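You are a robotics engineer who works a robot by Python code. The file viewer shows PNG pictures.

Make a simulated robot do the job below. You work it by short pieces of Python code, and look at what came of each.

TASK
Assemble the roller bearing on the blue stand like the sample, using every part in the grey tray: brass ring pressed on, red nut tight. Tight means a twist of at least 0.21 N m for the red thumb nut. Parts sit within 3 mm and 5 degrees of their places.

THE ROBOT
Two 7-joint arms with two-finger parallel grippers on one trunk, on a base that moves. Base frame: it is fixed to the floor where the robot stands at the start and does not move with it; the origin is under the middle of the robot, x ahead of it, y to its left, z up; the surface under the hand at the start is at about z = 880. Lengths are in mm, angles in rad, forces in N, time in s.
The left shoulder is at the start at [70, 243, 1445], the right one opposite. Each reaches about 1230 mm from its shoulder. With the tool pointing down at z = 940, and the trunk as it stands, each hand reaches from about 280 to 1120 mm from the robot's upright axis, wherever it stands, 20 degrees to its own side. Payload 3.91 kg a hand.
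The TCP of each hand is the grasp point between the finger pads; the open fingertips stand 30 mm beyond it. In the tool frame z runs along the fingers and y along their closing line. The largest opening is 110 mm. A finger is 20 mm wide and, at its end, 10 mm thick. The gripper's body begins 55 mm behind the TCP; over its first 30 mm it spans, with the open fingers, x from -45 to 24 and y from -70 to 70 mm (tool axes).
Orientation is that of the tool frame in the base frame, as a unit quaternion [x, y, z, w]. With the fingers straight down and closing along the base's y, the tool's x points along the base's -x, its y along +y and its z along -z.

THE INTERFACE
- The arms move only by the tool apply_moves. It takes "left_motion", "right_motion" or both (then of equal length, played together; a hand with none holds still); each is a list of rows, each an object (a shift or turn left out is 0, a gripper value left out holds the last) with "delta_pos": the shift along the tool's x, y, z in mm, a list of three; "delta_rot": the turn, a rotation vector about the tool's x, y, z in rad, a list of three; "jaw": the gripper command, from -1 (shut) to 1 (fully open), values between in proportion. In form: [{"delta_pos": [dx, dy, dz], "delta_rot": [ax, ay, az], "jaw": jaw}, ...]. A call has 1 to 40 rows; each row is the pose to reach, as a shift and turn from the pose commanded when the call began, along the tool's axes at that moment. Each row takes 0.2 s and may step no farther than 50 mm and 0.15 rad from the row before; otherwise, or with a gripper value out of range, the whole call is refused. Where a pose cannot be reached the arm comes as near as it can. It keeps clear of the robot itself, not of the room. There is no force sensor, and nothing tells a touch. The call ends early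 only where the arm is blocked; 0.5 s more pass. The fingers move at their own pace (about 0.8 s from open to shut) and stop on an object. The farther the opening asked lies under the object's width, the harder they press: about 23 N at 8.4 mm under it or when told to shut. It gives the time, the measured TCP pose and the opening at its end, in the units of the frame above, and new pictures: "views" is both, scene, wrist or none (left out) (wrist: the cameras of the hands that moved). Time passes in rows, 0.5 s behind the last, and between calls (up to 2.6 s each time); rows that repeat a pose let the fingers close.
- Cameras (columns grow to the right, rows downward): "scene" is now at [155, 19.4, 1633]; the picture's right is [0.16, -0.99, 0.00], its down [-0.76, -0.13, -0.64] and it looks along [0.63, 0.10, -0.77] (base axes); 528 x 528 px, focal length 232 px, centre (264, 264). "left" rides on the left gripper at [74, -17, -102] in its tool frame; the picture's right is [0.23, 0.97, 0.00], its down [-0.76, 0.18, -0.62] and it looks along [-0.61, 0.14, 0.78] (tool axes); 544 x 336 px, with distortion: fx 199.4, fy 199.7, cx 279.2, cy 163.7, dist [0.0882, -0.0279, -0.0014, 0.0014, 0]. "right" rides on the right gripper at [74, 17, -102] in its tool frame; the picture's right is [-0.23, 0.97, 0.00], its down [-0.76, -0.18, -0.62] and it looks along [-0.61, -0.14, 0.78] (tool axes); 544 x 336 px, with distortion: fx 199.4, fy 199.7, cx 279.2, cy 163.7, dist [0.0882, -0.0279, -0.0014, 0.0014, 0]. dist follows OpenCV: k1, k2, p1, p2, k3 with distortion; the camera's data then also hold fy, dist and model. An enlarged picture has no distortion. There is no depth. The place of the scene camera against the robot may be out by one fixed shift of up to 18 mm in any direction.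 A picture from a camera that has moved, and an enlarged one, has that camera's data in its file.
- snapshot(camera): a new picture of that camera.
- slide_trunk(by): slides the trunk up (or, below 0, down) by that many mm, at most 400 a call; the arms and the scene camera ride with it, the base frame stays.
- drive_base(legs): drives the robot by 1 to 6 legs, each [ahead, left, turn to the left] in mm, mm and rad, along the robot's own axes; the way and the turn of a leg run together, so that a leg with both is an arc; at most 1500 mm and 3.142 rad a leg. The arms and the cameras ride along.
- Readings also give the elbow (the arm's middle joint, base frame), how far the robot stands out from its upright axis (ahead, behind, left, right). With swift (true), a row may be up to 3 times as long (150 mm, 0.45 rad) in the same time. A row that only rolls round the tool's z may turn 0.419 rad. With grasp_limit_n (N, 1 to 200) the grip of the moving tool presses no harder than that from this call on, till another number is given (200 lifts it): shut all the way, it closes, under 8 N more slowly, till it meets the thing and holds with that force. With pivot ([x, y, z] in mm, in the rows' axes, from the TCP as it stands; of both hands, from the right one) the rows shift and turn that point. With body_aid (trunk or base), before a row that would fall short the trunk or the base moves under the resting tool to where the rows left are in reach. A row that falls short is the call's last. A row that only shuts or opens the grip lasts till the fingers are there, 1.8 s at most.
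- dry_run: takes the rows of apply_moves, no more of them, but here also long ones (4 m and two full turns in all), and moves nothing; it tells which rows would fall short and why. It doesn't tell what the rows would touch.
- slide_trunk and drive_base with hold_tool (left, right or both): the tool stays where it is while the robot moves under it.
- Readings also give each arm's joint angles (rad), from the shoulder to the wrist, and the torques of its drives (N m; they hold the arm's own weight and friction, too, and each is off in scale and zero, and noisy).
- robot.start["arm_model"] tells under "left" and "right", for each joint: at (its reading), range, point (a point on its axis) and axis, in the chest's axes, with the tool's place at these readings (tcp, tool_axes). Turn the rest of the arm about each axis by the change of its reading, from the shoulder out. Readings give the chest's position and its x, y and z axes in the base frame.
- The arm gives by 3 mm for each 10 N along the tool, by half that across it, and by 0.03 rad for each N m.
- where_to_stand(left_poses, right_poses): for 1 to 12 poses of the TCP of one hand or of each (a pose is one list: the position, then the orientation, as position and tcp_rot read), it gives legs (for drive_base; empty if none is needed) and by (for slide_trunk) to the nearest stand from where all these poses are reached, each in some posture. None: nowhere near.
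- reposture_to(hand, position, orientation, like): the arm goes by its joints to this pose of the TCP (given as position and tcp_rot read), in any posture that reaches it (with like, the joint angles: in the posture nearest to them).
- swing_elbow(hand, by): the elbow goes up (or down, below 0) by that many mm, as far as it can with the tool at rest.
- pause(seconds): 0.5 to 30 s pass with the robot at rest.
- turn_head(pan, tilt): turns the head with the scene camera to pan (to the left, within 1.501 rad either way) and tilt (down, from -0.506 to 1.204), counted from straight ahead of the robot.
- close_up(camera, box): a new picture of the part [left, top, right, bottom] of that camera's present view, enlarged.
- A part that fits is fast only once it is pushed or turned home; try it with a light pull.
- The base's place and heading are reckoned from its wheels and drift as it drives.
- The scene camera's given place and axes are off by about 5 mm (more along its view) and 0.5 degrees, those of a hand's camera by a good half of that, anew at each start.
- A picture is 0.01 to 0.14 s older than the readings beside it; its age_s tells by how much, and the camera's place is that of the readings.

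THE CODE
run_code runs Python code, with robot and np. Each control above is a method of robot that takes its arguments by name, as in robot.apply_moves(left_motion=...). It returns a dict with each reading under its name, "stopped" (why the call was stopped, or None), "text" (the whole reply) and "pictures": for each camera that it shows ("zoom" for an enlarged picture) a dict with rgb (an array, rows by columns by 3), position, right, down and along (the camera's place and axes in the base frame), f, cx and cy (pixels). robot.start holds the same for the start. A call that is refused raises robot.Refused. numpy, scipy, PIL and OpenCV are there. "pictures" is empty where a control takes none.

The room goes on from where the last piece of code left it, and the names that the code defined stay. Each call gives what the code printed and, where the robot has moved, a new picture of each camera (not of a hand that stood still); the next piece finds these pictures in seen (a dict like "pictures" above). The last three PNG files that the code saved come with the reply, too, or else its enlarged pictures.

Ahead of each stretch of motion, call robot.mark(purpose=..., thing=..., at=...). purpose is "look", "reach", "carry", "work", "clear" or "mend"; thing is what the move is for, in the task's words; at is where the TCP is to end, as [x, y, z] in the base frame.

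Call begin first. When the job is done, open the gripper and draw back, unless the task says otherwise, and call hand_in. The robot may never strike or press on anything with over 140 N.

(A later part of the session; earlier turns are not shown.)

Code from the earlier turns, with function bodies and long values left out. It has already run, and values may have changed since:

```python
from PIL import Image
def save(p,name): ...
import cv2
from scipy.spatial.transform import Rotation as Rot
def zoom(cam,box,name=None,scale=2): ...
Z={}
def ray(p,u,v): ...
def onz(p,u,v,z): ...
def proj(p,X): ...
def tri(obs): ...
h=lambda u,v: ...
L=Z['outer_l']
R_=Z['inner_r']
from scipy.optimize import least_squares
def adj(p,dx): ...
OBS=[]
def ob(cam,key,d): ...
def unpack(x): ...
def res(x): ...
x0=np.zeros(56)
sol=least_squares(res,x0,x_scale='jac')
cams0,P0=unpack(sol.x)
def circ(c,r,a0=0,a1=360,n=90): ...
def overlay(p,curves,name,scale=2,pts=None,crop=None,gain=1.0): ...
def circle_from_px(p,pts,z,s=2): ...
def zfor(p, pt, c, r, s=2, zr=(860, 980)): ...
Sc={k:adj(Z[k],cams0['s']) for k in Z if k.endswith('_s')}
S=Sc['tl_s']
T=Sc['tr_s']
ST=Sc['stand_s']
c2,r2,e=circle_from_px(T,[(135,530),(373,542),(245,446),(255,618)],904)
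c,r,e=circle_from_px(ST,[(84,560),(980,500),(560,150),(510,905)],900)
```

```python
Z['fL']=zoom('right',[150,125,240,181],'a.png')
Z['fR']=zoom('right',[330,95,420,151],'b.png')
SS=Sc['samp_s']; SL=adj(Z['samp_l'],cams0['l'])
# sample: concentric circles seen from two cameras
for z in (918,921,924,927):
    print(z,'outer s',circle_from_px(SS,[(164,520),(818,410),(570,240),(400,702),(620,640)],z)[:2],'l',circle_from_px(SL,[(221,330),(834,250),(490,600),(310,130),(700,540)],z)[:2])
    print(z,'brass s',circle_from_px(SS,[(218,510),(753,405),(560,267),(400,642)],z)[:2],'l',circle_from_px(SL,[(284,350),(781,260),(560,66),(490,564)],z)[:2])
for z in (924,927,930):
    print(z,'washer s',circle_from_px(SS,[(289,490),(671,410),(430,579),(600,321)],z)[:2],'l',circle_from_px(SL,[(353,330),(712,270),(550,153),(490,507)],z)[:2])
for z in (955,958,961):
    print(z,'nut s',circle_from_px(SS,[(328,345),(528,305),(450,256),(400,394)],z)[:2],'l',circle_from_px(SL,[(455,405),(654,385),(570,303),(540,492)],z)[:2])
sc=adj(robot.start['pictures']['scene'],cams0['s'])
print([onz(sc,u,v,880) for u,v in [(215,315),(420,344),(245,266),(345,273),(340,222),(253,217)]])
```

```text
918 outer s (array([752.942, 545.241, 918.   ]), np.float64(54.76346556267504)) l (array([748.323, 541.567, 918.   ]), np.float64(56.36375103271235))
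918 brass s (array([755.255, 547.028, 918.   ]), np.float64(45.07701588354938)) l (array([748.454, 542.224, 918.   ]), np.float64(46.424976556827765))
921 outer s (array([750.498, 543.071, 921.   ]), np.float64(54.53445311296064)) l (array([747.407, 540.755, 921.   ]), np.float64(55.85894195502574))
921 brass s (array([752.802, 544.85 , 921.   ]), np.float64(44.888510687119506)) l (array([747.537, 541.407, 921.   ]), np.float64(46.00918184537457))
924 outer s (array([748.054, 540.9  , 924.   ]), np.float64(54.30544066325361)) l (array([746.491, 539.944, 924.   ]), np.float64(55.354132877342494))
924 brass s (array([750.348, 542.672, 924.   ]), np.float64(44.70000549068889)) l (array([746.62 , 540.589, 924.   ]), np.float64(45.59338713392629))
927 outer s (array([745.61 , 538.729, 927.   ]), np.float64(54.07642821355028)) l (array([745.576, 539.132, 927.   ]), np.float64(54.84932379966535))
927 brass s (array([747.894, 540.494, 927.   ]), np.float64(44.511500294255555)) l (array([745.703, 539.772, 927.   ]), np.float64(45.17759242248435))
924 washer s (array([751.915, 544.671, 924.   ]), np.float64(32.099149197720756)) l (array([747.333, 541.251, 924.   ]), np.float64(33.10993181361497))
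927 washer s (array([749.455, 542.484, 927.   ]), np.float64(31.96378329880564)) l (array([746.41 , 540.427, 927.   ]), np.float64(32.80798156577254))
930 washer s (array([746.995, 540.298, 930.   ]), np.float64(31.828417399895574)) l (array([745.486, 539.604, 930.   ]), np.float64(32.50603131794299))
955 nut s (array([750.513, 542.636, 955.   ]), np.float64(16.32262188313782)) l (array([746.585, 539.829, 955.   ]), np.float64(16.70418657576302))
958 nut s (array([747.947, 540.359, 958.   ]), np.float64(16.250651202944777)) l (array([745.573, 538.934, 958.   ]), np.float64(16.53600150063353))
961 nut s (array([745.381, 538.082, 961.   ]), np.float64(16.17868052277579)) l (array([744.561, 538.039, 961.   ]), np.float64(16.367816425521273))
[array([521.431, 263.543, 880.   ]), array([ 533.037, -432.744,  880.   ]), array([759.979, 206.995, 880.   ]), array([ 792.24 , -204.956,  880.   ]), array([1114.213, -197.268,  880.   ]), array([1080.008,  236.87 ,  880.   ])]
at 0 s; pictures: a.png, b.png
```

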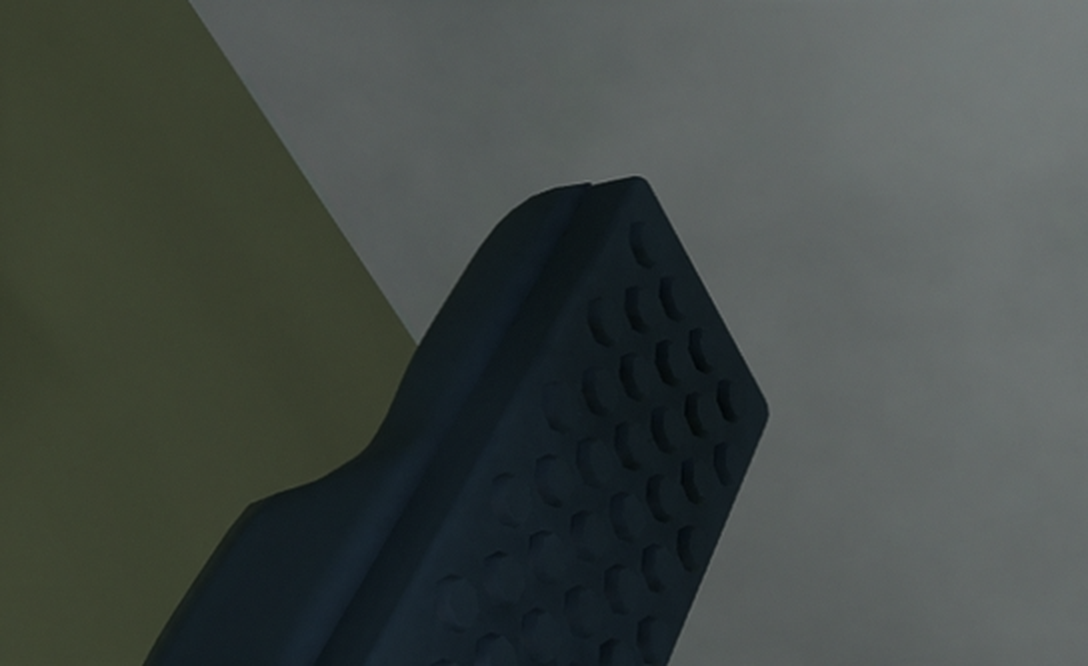

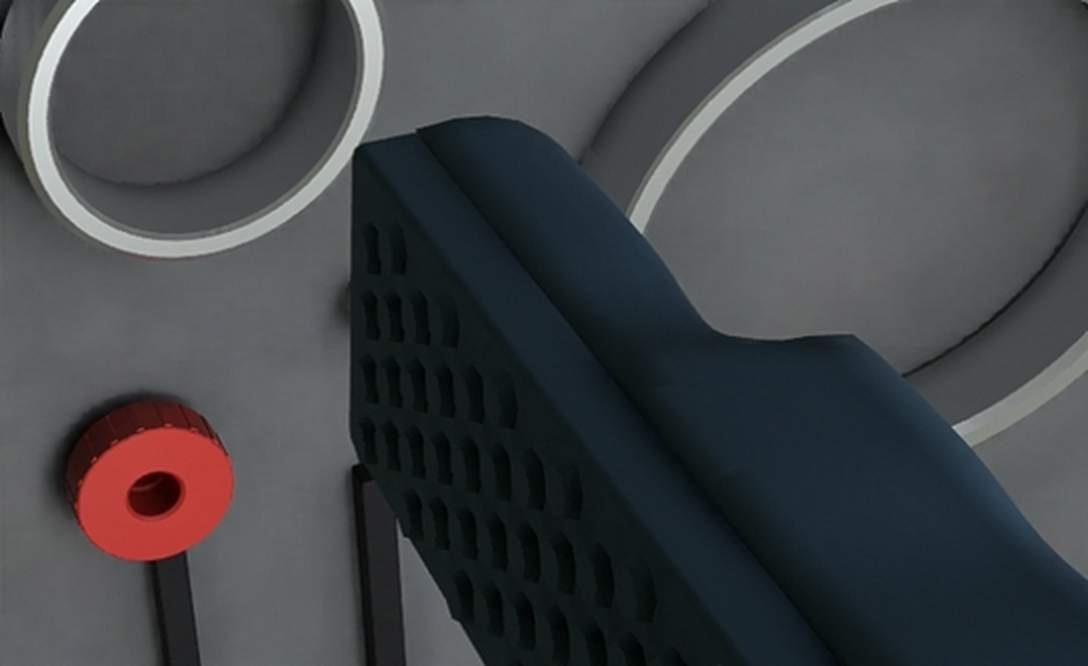

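```python
st=robot.start
print(st['right_position'],st['right_tcp_rot'],st['left_position'],st['left_tcp_rot'])
s=robot.snapshot(camera='right'); print(s.keys(), s['text']); print({k:repr(v) for k,v in s['pictures']['right'].items() if k!='rgb'})
Rt=Rot.from_quat(st['right_tcp_rot']).as_matrix(); pt=np.array(st['right_position'])
for key,uv,Xt in [('fL',(644,173),(10,-55,30)),('fL',(771,411),(-10,-55,30)),('fR',(354,148),(10,55,30)),('fR',(351,441),(-10,55,30))]:
    X=onz(Z[key],uv[0]/2,uv[1]/2,pt[2]-30); print(Xt,Rt.T@(X-pt), Rt.T@(X-Z[key]['position'])+[74,17,-102])
def qyaw(yaw): return (Rot.from_euler('z',yaw)*Rot.from_quat([0,1,0,0])).as_quat()
poses=[[x,y,z]+list(qyaw(0.5)) for x,y,z in [(1047,203,925),(1057,139,925),(624,217,950),(818,-143,925),(1021,-116,920)]]
print(robot.where_to_stand(right_poses=poses))
print(robot.where_to_stand(left_poses=poses))
```

```text
[730.3, -121.2, 1235.3] [0.0, 1.0, 0.0, -0.001] [719.3, 467.1, 1149.2] [0.0, 1.0, 0.0, -0.001]
dict_keys(['stopped', 'text', 'taken', 'pictures']) taken
{'position': 'array([ 657.1, -101.8, 1337.9])', 'right': 'array([0.227, 0.974, 0.   ])', 'down': 'array([ 0.763, -0.178,  0.622])', 'along': 'array([ 0.606, -0.141, -0.783])', 'f': '199.4', 'cx': '279.2', 'cy': '163.7', 'fy': '199.7', 'dist': 'array([ 0.088, -0.028, -0.001,  0.001,  0.   ])', 'model': "'radial'", 'age_s': '0.024'}
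(10, -55, 30) [  6.656 -54.932  30.013] [  7.251 -57.332  30.467]
(-10, -55, 30) [-13.204 -55.044  29.974] [-12.609 -57.444  30.427]
(10, 55, 30) [ 6.149 58.878 30.012] [ 6.744 56.478 30.466]
(-10, 55, 30) [-13.627  58.83   29.973] [-13.032  56.43   30.426]
{'stopped': None, 'text': 'legs: [[225.0, 150.0, 0.0]]\nby: -100.0', 'legs': [[225.0, 150.0, 0.0]], 'by': -100.0, 'pictures': {}}
{'stopped': None, 'text': 'legs: [[225.0, -150.0, 0.0]]\nby: 0.0', 'legs': [[225.0, -150.0, 0.0]], 'by': 0.0, 'pictures': {}}
at 0 s; pictures: scene
```

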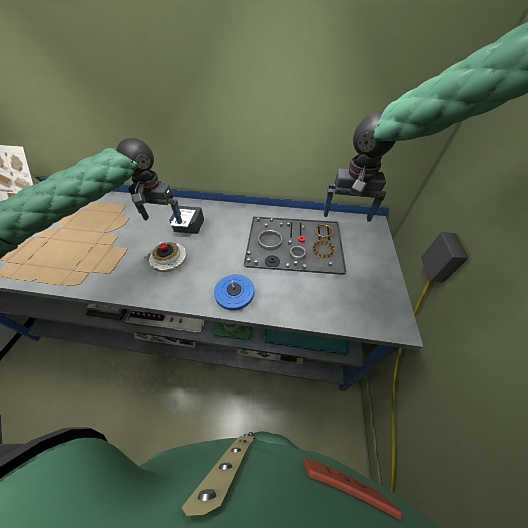

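```python
lf=adj(st['pictures']['left'],cams0['l'])
k=528/65
print(tri([(sc,135+289/k,222+25/k),(lf,310,167)]),tri([(sc,135+425/k,222+37/k),(lf,269,162)]))
print(onz(sc,135+318/k,222+82/k,880),onz(sc,135+512/k,222+97/k,880))
zoom('scene',[160,195,215,250],'a.png')
```

```text
(array([874.582, 565.232, 953.948]), [0.5140706473035159, 0.5140706473035723]) (array([874.917, 485.19 , 958.683]), [1.2052736883006245, 1.2052736883009987])
[907.162 585.653 880.   ] [913.943 468.921 880.   ]
at 0 s; pictures: a.png
```

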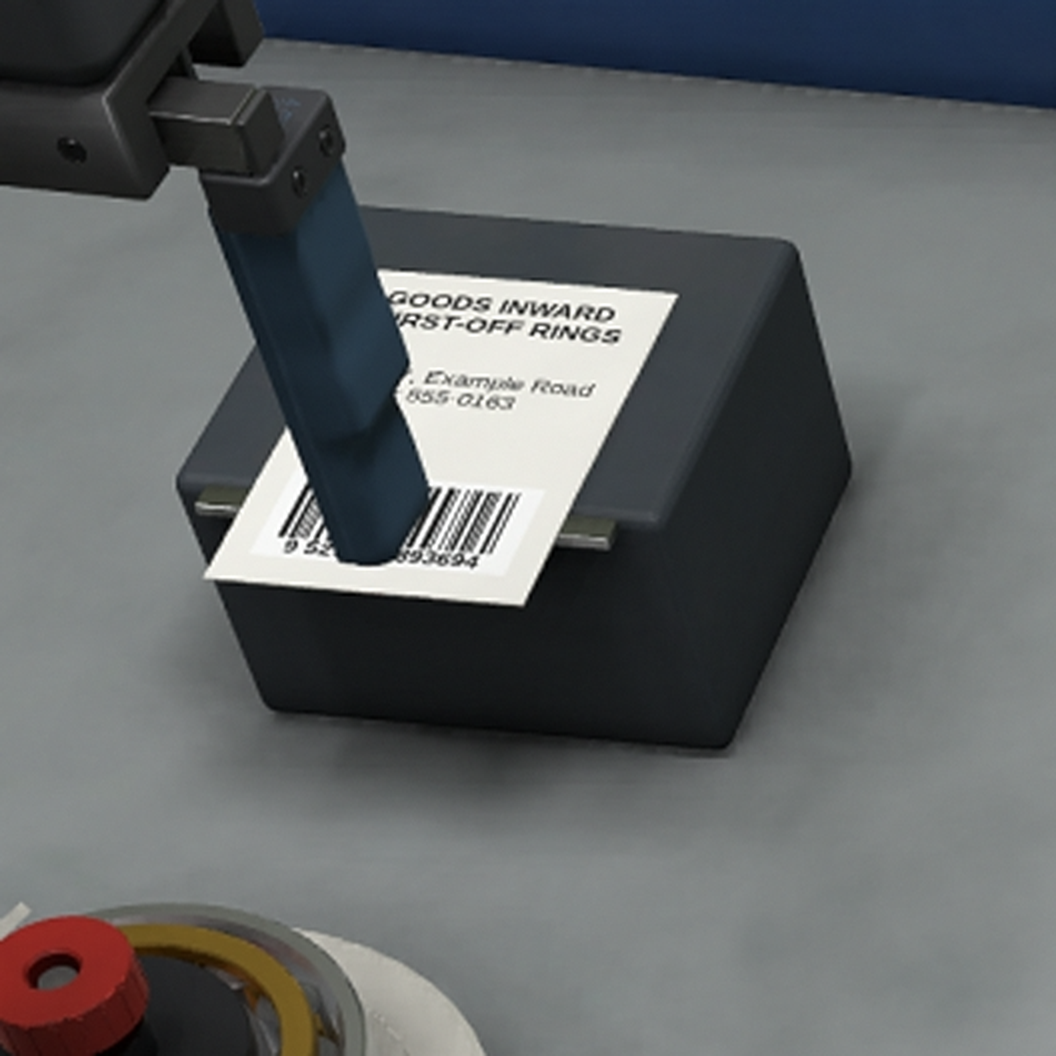

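```python
LOG=[]
def rd(r,tag=''):
    LOG.append((tag,{k:v for k,v in r.items() if k not in('pictures','text')}))
    print(tag,'t',r['time'],'p',r['right_position'],'q',r['right_tcp_rot'],'w',r['right_width'],'stop',r['stopped'])
    print('   J',r['right_joint angles'],'T',r['right_joint torques'],'el',r['right_elbow'],'ch',r['chest position'])
robot.mark(purpose='reach',thing='inner ring',at=[858,-5,921])
r=robot.drive_base(legs=[[150,190,0]]); rd(r,'drive')
r=robot.slide_trunk(by=-110); rd(r,'trunk'); print(r['text'])
```

```text
drive t 2.8 p [876.0, 68.6, 1232.1] q [0.002, 1.0, 0.0, -0.002] w 109.8 stop None
   J [2.253, 0.412, -2.512, 1.922, 2.084, -0.862, 1.012] T [37.72, -2.96, 21.6, -9.79, -0.25, 0.1, 0.42] el [622.2, -248.3, 1741.5] ch [159.8, 196.8, 1443.6]
trunk t 4.7 p [874.0, 67.7, 1124.4] q [0.002, 1.0, 0.001, -0.001] w 109.8 stop None
   J [2.253, 0.412, -2.51, 1.922, 2.084, -0.862, 1.014] T [37.39, -2.53, 22.55, -10.35, -0.26, -0.1, 0.29] el [626.1, -249.6, 1629.5] ch [157.7, 193.4, 1334.1]
time: 4.7
left_position: [865.9, 656.3, 1039.7]
left_tcp_rot: [0.001, 1.0, -0.001, -0.001]
left_width: 110.0
left_joint angles: [0.831, 1.119, -0.824, 1.859, 1.293, -1.705, 0.604]
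left_joint torques: [26.95, 23.76, 19.43, 3.26, 0.63, 0.32, 0.49]
left_elbow: [429.0, 906.6, 1177.8]
right_position: [874.0, 67.7, 1124.4]
right_tcp_rot: [0.002, 1.0, 0.001, -0.001]
right_width: 109.8
right_joint angles: [2.253, 0.412, -2.51, 1.922, 2.084, -0.862, 1.014]
right_joint torques: [37.39, -2.53, 22.55, -10.35, -0.26, -0.1, 0.29]
right_elbow: [626.1, -249.6, 1629.5]
trunk travel left (down, up): [-780.0, 160.0]
robot x, y, heading: [142.4, 191.7, -0.002]
stands out: [796.0, 270.0, 816.0, 528.0]
chest position: [157.7, 193.4, 1334.1]
chest axes: [[1.0, -0.0026, -0.0088], [0.0026, 1.0, -0.0026], [0.0088, 0.0025, 1.0]]
head pan, tilt: [0.166, 0.866]
at 5 s; pictures: scene, right, left
```

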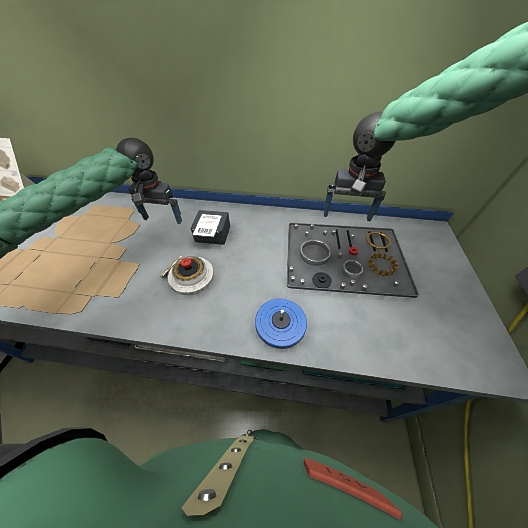

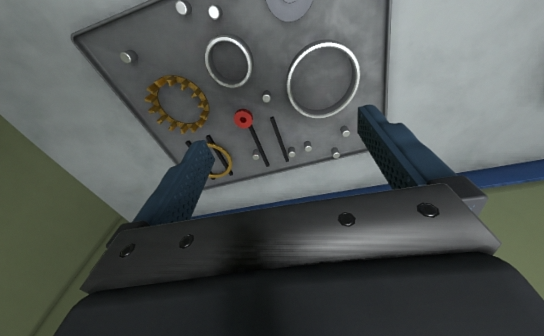

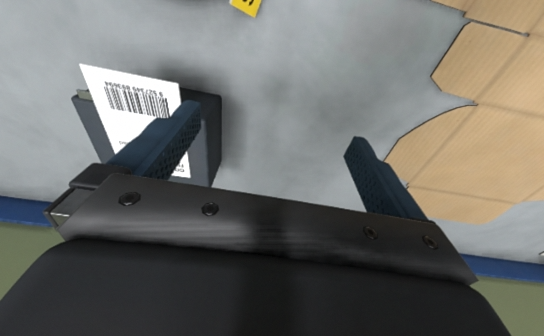

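```python
def mosaic(cam,box,k=6.0):
    # box in the raw picture; returns one undistorted picture enlarged k times
    W,H=(528,528) if cam=='scene' else (544,336)
    tw,th=((528/k,528/k) if cam=='scene' else (544/k,333/k))
    tw=int(np.ceil(tw)); th=int(np.floor(th)) if cam!='scene' else tw
    l,t,r_,b=[int(round(x)) for x in box]; l=max(l,0);t=max(t,0);r_=min(r_,W);b=min(b,H)
    nx=max(1,int(np.ceil((r_-l-tw)/(tw*0.8)))+1); ny=max(1,int(np.ceil((b-t-th)/(th*0.8)))+1)
    xs=np.linspace(l,r_-tw,nx) if nx>1 else [min(max((l+r_-tw)/2,0),W-tw)]
    ys=np.linspace(t,b-th,ny) if ny>1 else [min(max((t+b-th)/2,0),H-th)]
    tiles=[robot.close_up(camera=cam,box=[int(x),int(y),int(x)+tw,int(y)+th])['pictures']['zoom'] for y in ys for x in xs]
    f0=(231.83 if cam=='scene' else 199.4)*k
    ext=np.array([[-p['cx']/p['f'],-p['cy']/p['f'],(p['rgb'].shape[1]-p['cx'])/p['f'],(p['rgb'].shape[0]-p['cy'])/p['f']] for p in tiles])
    x0,y0=ext[:,0].min(),ext[:,1].min(); w=int((ext[:,2].max()-x0)*f0); hh=int((ext[:,3].max()-y0)*f0)
    cx,cy=-x0*f0,-y0*f0
    acc=np.zeros((hh,w,3),np.float32); wt=np.zeros((hh,w),np.float32)
    for p in tiles:
        s=f0/p['f']; M=np.array([[s,0,s*(0.5-p['cx'])+cx-0.5],[0,s,s*(0.5-p['cy'])+cy-0.5]])
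        h_,w_=p['rgb'].shape[:2]
        m=np.outer(np.clip(np.minimum(np.arange(h_),np.arange(h_)[::-1])-2,0,40),np.clip(np.minimum(np.arange(w_),np.arange(w_)[::-1])-2,0,40)).astype(np.float32)
        mm=cv2.warpAffine(m,M,(w,hh)); acc+=cv2.warpAffine(np.asarray(p['rgb'],np.float32),M,(w,hh),flags=cv2.INTER_CUBIC,borderMode=cv2.BORDER_REPLICATE)*mm[...,None]; wt+=mm
    p=tiles[0]
    return dict(rgb=np.clip(acc/np.maximum(wt,1e-6)[...,None],0,255).astype(np.uint8),f=f0,cx=cx,cy=cy,position=np.array(p['position']),right=np.array(p['right']),down=np.array(p['down']),along=np.array(p['along']),cam=cam)
def show(p,name,scale=1,crop=None,gain=1): overlay(p,[],name,scale=scale,crop=crop,gain=gain)
import time
t0=time.time()
F={}
F['r1']=mosaic('right',[100,0,390,185]); F['r1']['rd']=r
F['s1']=mosaic('scene',[283,218,420,298]); F['s1b']=mosaic('scene',[250,292,312,354])
print(time.time()-t0,F['r1']['rgb'].shape,F['r1']['position'],F['s1']['position'],repr(F['r1']['right']))
show(F['r1'],'a.png'); show(F['s1'],'b.png',1.6); show(F['s1b'],'c.png',2)
```

```text
23.279878616333008 (1076, 1690, 3) [ 799.9   85.4 1227.2] [ 299.3  209.3 1523.3] array([ 0.231,  0.973, -0.002])
at 5 s; pictures: a.png, b.png, c.png
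```

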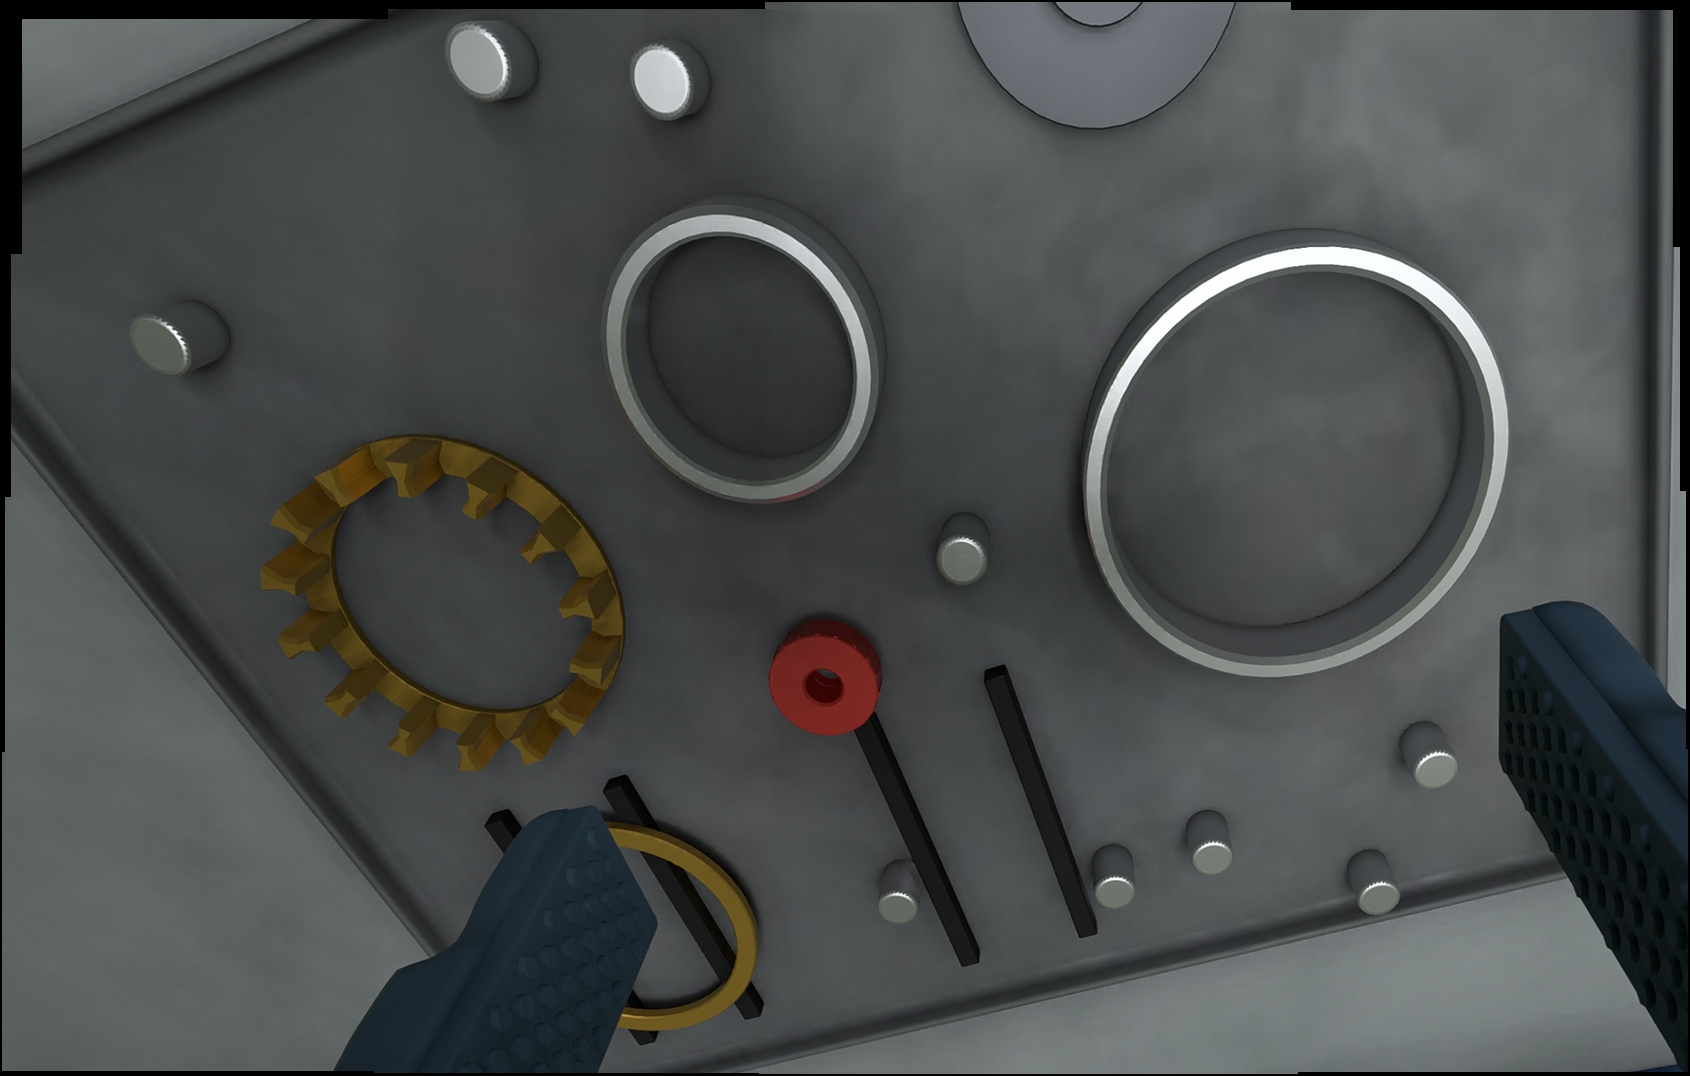

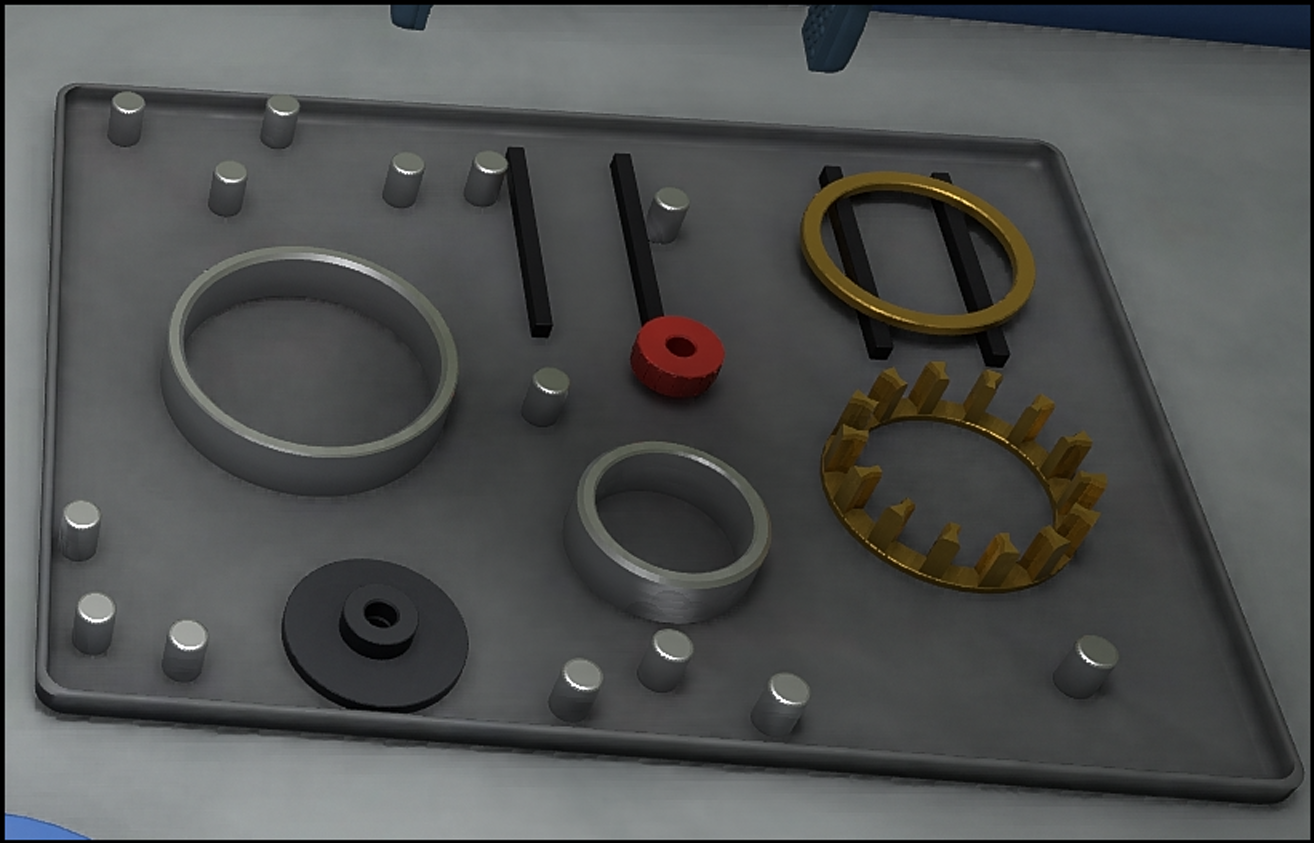

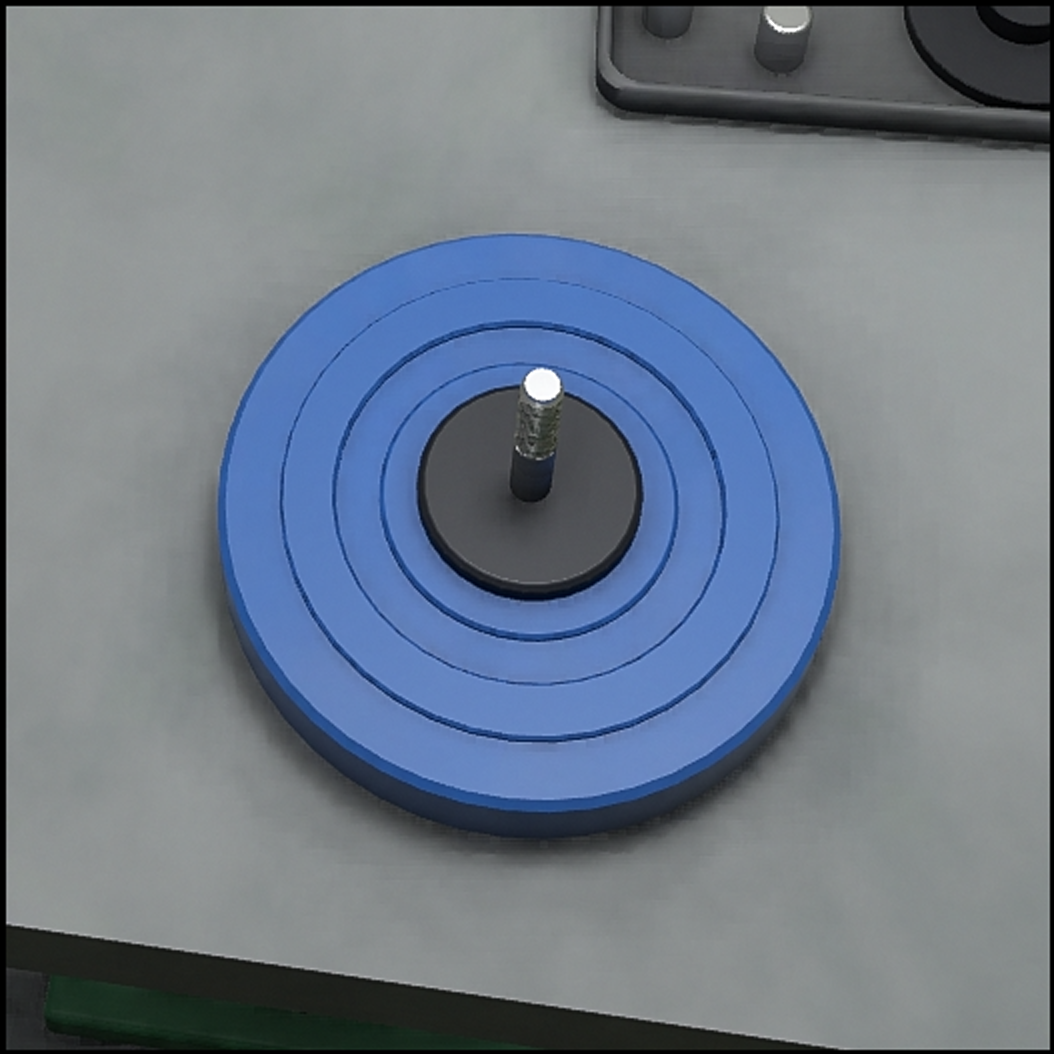

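```python
Z['lfL']=zoom('left',[140,90,231,146],'a.png')
Z['lfR']=zoom('left',[315,122,406,178],'b.png')
```

```text
at 5 s; pictures: a.png, b.png
```

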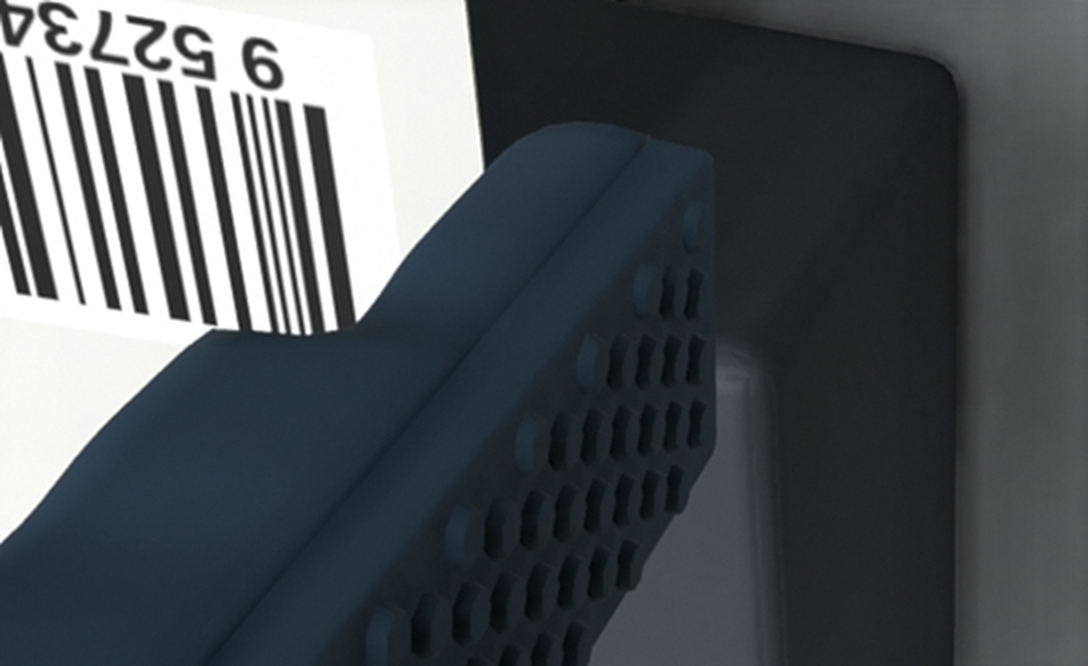

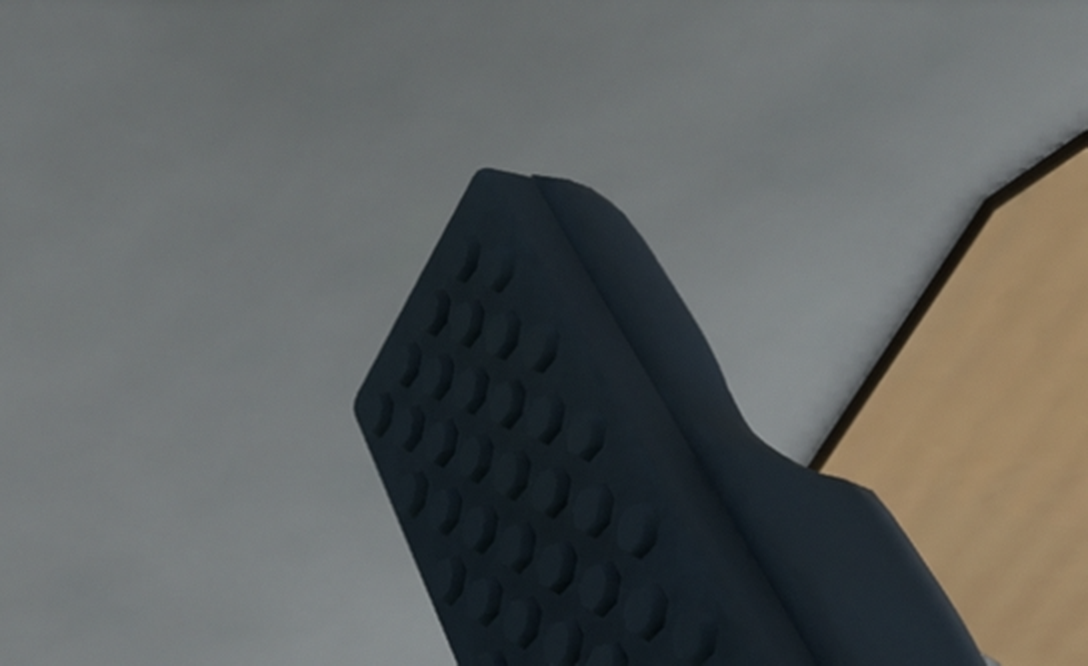

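```python
def camR(p):
    M=np.stack([p['right'],p['down'],p['along']],1); U,_,Vt=np.linalg.svd(M); return U@Vt
# nominal camera axes in the tool frame, from picture axes and tool readings
def toolR(q): return Rot.from_quat(q).as_matrix()
for nm,p,q in [('r0',st['pictures']['right'],st['right_tcp_rot']),('r1',F['r1'],r['right_tcp_rot']),('l0',st['pictures']['left'],st['left_tcp_rot']),('l1',Z['lfL'],r['left_tcp_rot'])]:
    print(nm); print((toolR(q).T@camR(p)).T.round(4))
a=np.array([-74,-17,0.]);a/=np.linalg.norm(a)
def nomR(sy,pitch=np.radians(38.4)):
    a=np.array([-74,-17*sy,0.]);a/=np.linalg.norm(a); z=np.array([0,0,1.])
    al=a*np.sin(pitch)+z*np.cos(pitch); dn=a*np.cos(pitch)-z*np.sin(pitch); return np.stack([np.cross(dn,al),dn,al],1)
print(nomR(1).T)
def tipfit(obs,sy,Rn):
    def rs(x):
        out=[]
        for key,uv,X in obs:
            p=dict(Z[key]); p['position']=x; p['right'],p['down'],p['along']=Rn.T
            out+=list(proj(p,np.array(X,float))[0]-np.array(uv)/2)
        return out
    s=least_squares(rs,[74,17*sy,-102.]); print(s.x,np.round(s.fun,1)); return s.x
Rr=toolR(st['right_tcp_rot']).T@camR(st['pictures']['right']); Rl=toolR(st['left_tcp_rot']).T@camR(st['pictures']['left'])
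tipfit([('fL',(644,173),(9.6,-55,30)),('fL',(771,411),(-9.6,-55,30)),('fR',(354,148),(9.6,55,30)),('fR',(351,441),(-9.6,55,30))],1,Rr)
tipfit([('lfL',(714,153),(9.6,-55,30)),('lfL',(716,449),(-9.6,-55,30)),('lfR',(478,165),(9.6,55,30)),('lfR',(352,406),(-9.6,55,30))],-1,Rl)
```

```text
r0
[[-0.227  0.974 -0.001]
 [-0.761 -0.178 -0.623]
 [-0.607 -0.141  0.782]]
r1
[[-0.227  0.974  0.003]
 [-0.76  -0.176 -0.625]
 [-0.608 -0.144  0.78 ]]
l0
[[ 0.227  0.974  0.   ]
 [-0.761  0.178 -0.624]
 [-0.608  0.141  0.781]]
l1
[[ 0.226  0.974 -0.001]
 [-0.763  0.176 -0.622]
 [-0.606  0.142  0.783]]
[[-0.224  0.975 -0.   ]
 [-0.764 -0.175 -0.621]
 [-0.605 -0.139  0.784]]
[ 74.325  16.925 -97.944] [-0.   1.9  0.8  1.4 -0.5 -1.9 -0.2 -1.1]
[ 72.349 -16.428 -99.74 ] [-0.  -0.6  0.2  0.4  0.6  0.3 -0.8 -0.1]
at 5 s; pictures: none, as the robot has not moved
```

```python
RN=Rr.copy()   # nominal camera axes in the tool frame
CAM_T=np.array([74.3,16.9,-97.9])
def hand_fix(p):
    q=dict(p); Rt=camR(p)@RN.T; q['position']=np.array(p['position'])+Rt@(CAM_T-[74,17,-102]); return q
p=hand_fix(F['r1'])
for z in (900,903,906):
    print(z,'inner top-face outer',circle_from_px(p,[(607,340),(720,214),(871,375),(765,499)],z,1),'outer',circle_from_px(p,[(1087,485),(1320,246),(1508,430),(1270,676)],z,1))
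s1=adj(F['s1'],cams0['s'])
pts={1:((127,102),(1378,897)),2:((283,105),None),3:((231,171),(1436,770)),4:((407,162),(1212,858)),5:((490,161),(1114,893)),6:((672,198),(898,907)),7:((551,380),(962,561)),12:((672,643),(660,82)),13:((790,688),(477,62)),14:((1097,651),(160,345))}
for k,(a,b) in pts.items():
    if b: print(k,tri([(s1,a[0]/1.6,a[1]/1.6),(p,*b)]),P0[k])
```

```text
900 inner top-face outer (array([853.012,  -4.286, 900.   ]), np.float64(32.51447112414323), np.float64(0.08127341518024878)) outer (array([913.658, 127.044, 900.   ]), np.float64(54.7697504070402), np.float64(0.048357276050033704))
903 inner top-face outer (array([852.516,  -3.455, 903.   ]), np.float64(32.21257289279986), np.float64(0.08051878809864377)) outer (array([912.599, 126.656, 903.   ]), np.float64(54.26121097189997), np.float64(0.04790827669962994))
906 inner top-face outer (array([852.02 ,  -2.623, 906.   ]), np.float64(31.910674661443892), np.float64(0.07976416101962869)) outer (array([911.54 , 126.269, 906.   ]), np.float64(53.75267153676111), np.float64(0.0474592773488709))
1 (array([1170.171,  183.444,  778.609]), [25.187065357641615, 25.18706535764174]) [1047.492  203.238  904.344]
3 (array([1007.109,  160.039,  905.734]), [0.698947453484903, 0.6989474534850275]) [1011.329  158.399  904.344]
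4 (array([1021.749,   89.429,  908.138]), [0.8206566557768266, 0.820656655776704]) [1028.028   86.991  904.344]
5 (array([1027.111,   56.383,  909.117]), [0.571073692906819, 0.5710736929066749]) [1034.725   53.675  904.344]
6 (array([1014.675,  -13.561,  911.261]), [0.2805691494145659, 0.28056914941447497]) [1024.268  -17.934  904.344]
7 (array([910.858,  37.003, 906.809]), [0.15079991648893235, 0.1507999164888289]) [915.108  34.385 904.344]
12 (array([795.146,   1.606, 905.882]), [0.476137346306345, 0.47613734630628446]) [797.837  -0.694 904.344]
13 (array([782.881, -35.676, 905.383]), [0.9718087846827973, 0.9718087846828392]) [785.42  -37.971 904.344]
14 (array([ 815.404, -140.039,  904.953]), [1.419232541400717, 1.4192325414007299]) [ 818.65  -143.034  904.344]
at 5 s; pictures: none, as the robot has not moved
```

```python
RD=Rot.from_quat([0,1,0,0])
CMD=dict(p=np.array([874.0,68.3,1124.9]),yaw=-0.004,tilt=np.zeros(3),w=110.0)
def Rof(yaw,tilt=np.zeros(3)): return Rot.from_rotvec(tilt)*Rot.from_euler('z',yaw)*RD
def jaw(w): return float(np.clip(w/55-1,-1,1))
def rounded(pts,rad):
    pts=[np.array(p,float) for p in pts]; out=[pts[0]]
    for i in range(1,len(pts)-1):
        a,b,c=pts[i-1],pts[i],pts[i+1]; la,lc=np.linalg.norm(b-a),np.linalg.norm(c-b)
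        ra=rad[i-1] if np.ndim(rad) else rad
        if la<1e-6 or lc<1e-6: continue
        p0=b+(a-b)/la*min(ra,la*(0.5 if i>1 else 0.95)); p1=b+(c-b)/lc*min(ra,lc*(0.5 if i<len(pts)-2 else 0.95))
        for t in np.linspace(0,1,20): out.append((1-t)**2*p0+2*t*(1-t)*b+t*t*p1)
    out.append(pts[-1]); return np.array(out)
def plan(pts,yaw=None,w=None,tilt=None,v=220,a0=500,a1=350,rad=25,fy=(0.1,0.9),fw=(0.1,0.7),start=None):
    # a flowing path from the commanded pose through pts; turning and finger change run along the way
    s0=start or CMD; P=rounded([s0['p']]+list(pts),rad)
    d=np.r_[0,np.cumsum(np.linalg.norm(np.diff(P,axis=0),axis=1))]; L=max(d[-1],1e-6)
    s=np.linspace(0,L,600); sm=(s[1:]+s[:-1])/2
    vv=np.minimum(v,np.minimum(np.sqrt(2*a0*sm),np.sqrt(2*a1*(L-sm))))
    t=np.r_[0,np.cumsum(np.diff(s)/vv)]
    yaw=s0['yaw'] if yaw is None else yaw; w=s0['w'] if w is None else w; tilt=s0['tilt'] if tilt is None else np.array(tilt,float)
    n=max(1,int(np.ceil(t[-1]/0.2)),int(np.ceil(abs(yaw-s0['yaw'])*1.5/0.14/(fy[1]-fy[0]))))
    rows=[]
    for i in range(1,n+1):
        f=i/n; si=np.interp(f*t[-1],t,s); g=np.clip((f-fy[0])/(fy[1]-fy[0]),0,1); g=g*g*(3-2*g)
        rows.append(dict(p=np.array([np.interp(si,d,P[:,k]) for k in range(3)]),yaw=s0['yaw']+g*(yaw-s0['yaw']),tilt=s0['tilt']+g*(tilt-s0['tilt']),w=(w if f>=fw[0] else s0['w'])))
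    return rows
def grip(w,prev=None): 
    s=dict(prev[-1] if prev else CMD); s['w']=w; return [s]
def torows(rows):
    R0=Rof(CMD['yaw'],CMD['tilt']); out=[]
    for s in rows:
        out.append(dict(delta_pos=[float(x) for x in R0.inv().apply(s['p']-CMD['p'])],delta_rot=[float(x) for x in (R0.inv()*Rof(s['yaw'],s['tilt'])).as_rotvec()],jaw=jaw(s['w'])))
    return out
def go(rows,tag='',**kw):
    global last
    r=robot.apply_moves(right_motion=torows(rows),**kw); last=r
    if r['stopped']: print('STOPPED',r['text'])
    CMD.update({k:(np.array(v) if np.ndim(v) else v) for k,v in rows[-1].items()})
    rd(r,tag); LOG[-1][1]['cmd']=dict(CMD); print('   cmd',CMD['p'],round(CMD['yaw'],3),'read-cmd',np.array(r['right_position'])-CMD['p'])
    return r
def shot(name,box=[200,30,360,200],k=6.0):
    p=mosaic('right',box,k); p['rd']=last; p['cmd']=dict(CMD); F[name]=p
    Rt=camR(p)@RN.T; print(name,'cam-tcp - cmd',p['position']-Rt@[74,17,-102]-CMD['p'],'rot',(Rot.from_matrix(Rt)*Rof(CMD['yaw'],CMD['tilt']).inv()).as_rotvec().round(4))
    return p
rows=plan([[852.5,-3.5,1010],[852.5,-3.5,964]],yaw=0,w=86,rad=45)
print(len(rows),robot.dry_run(right_motion=torows(rows))['text'])
robot.mark(purpose='reach',thing='inner ring',at=[852.5,-3.5,920])
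go(rows,'hover inner')
p=shot('r2',[130,0,440,195]); show(p,'a.png')
```

```text
7 every row is in reach
hover inner t 7.0 p [850.2, -5.5, 963.0] q [0.002, 1.0, 0.0, -0.001] w 86.0 stop None
   J [1.777, 0.733, -2.196, 1.936, 1.538, -1.061, 1.166] T [37.46, -0.87, 28.49, -2.86, -0.12, -0.02, 0.58] el [632.2, -390.2, 1401.5] ch [159.2, 192.6, 1338.1]
   cmd [852.5  -3.5 964. ] 0.0 read-cmd [-2.3 -2.  -1. ]
r2 cam-tcp - cmd [-1.546 -1.805  0.89 ] rot [-0.002  0.002 -0.002]
at 7 s; pictures: scene, right, a.png
```

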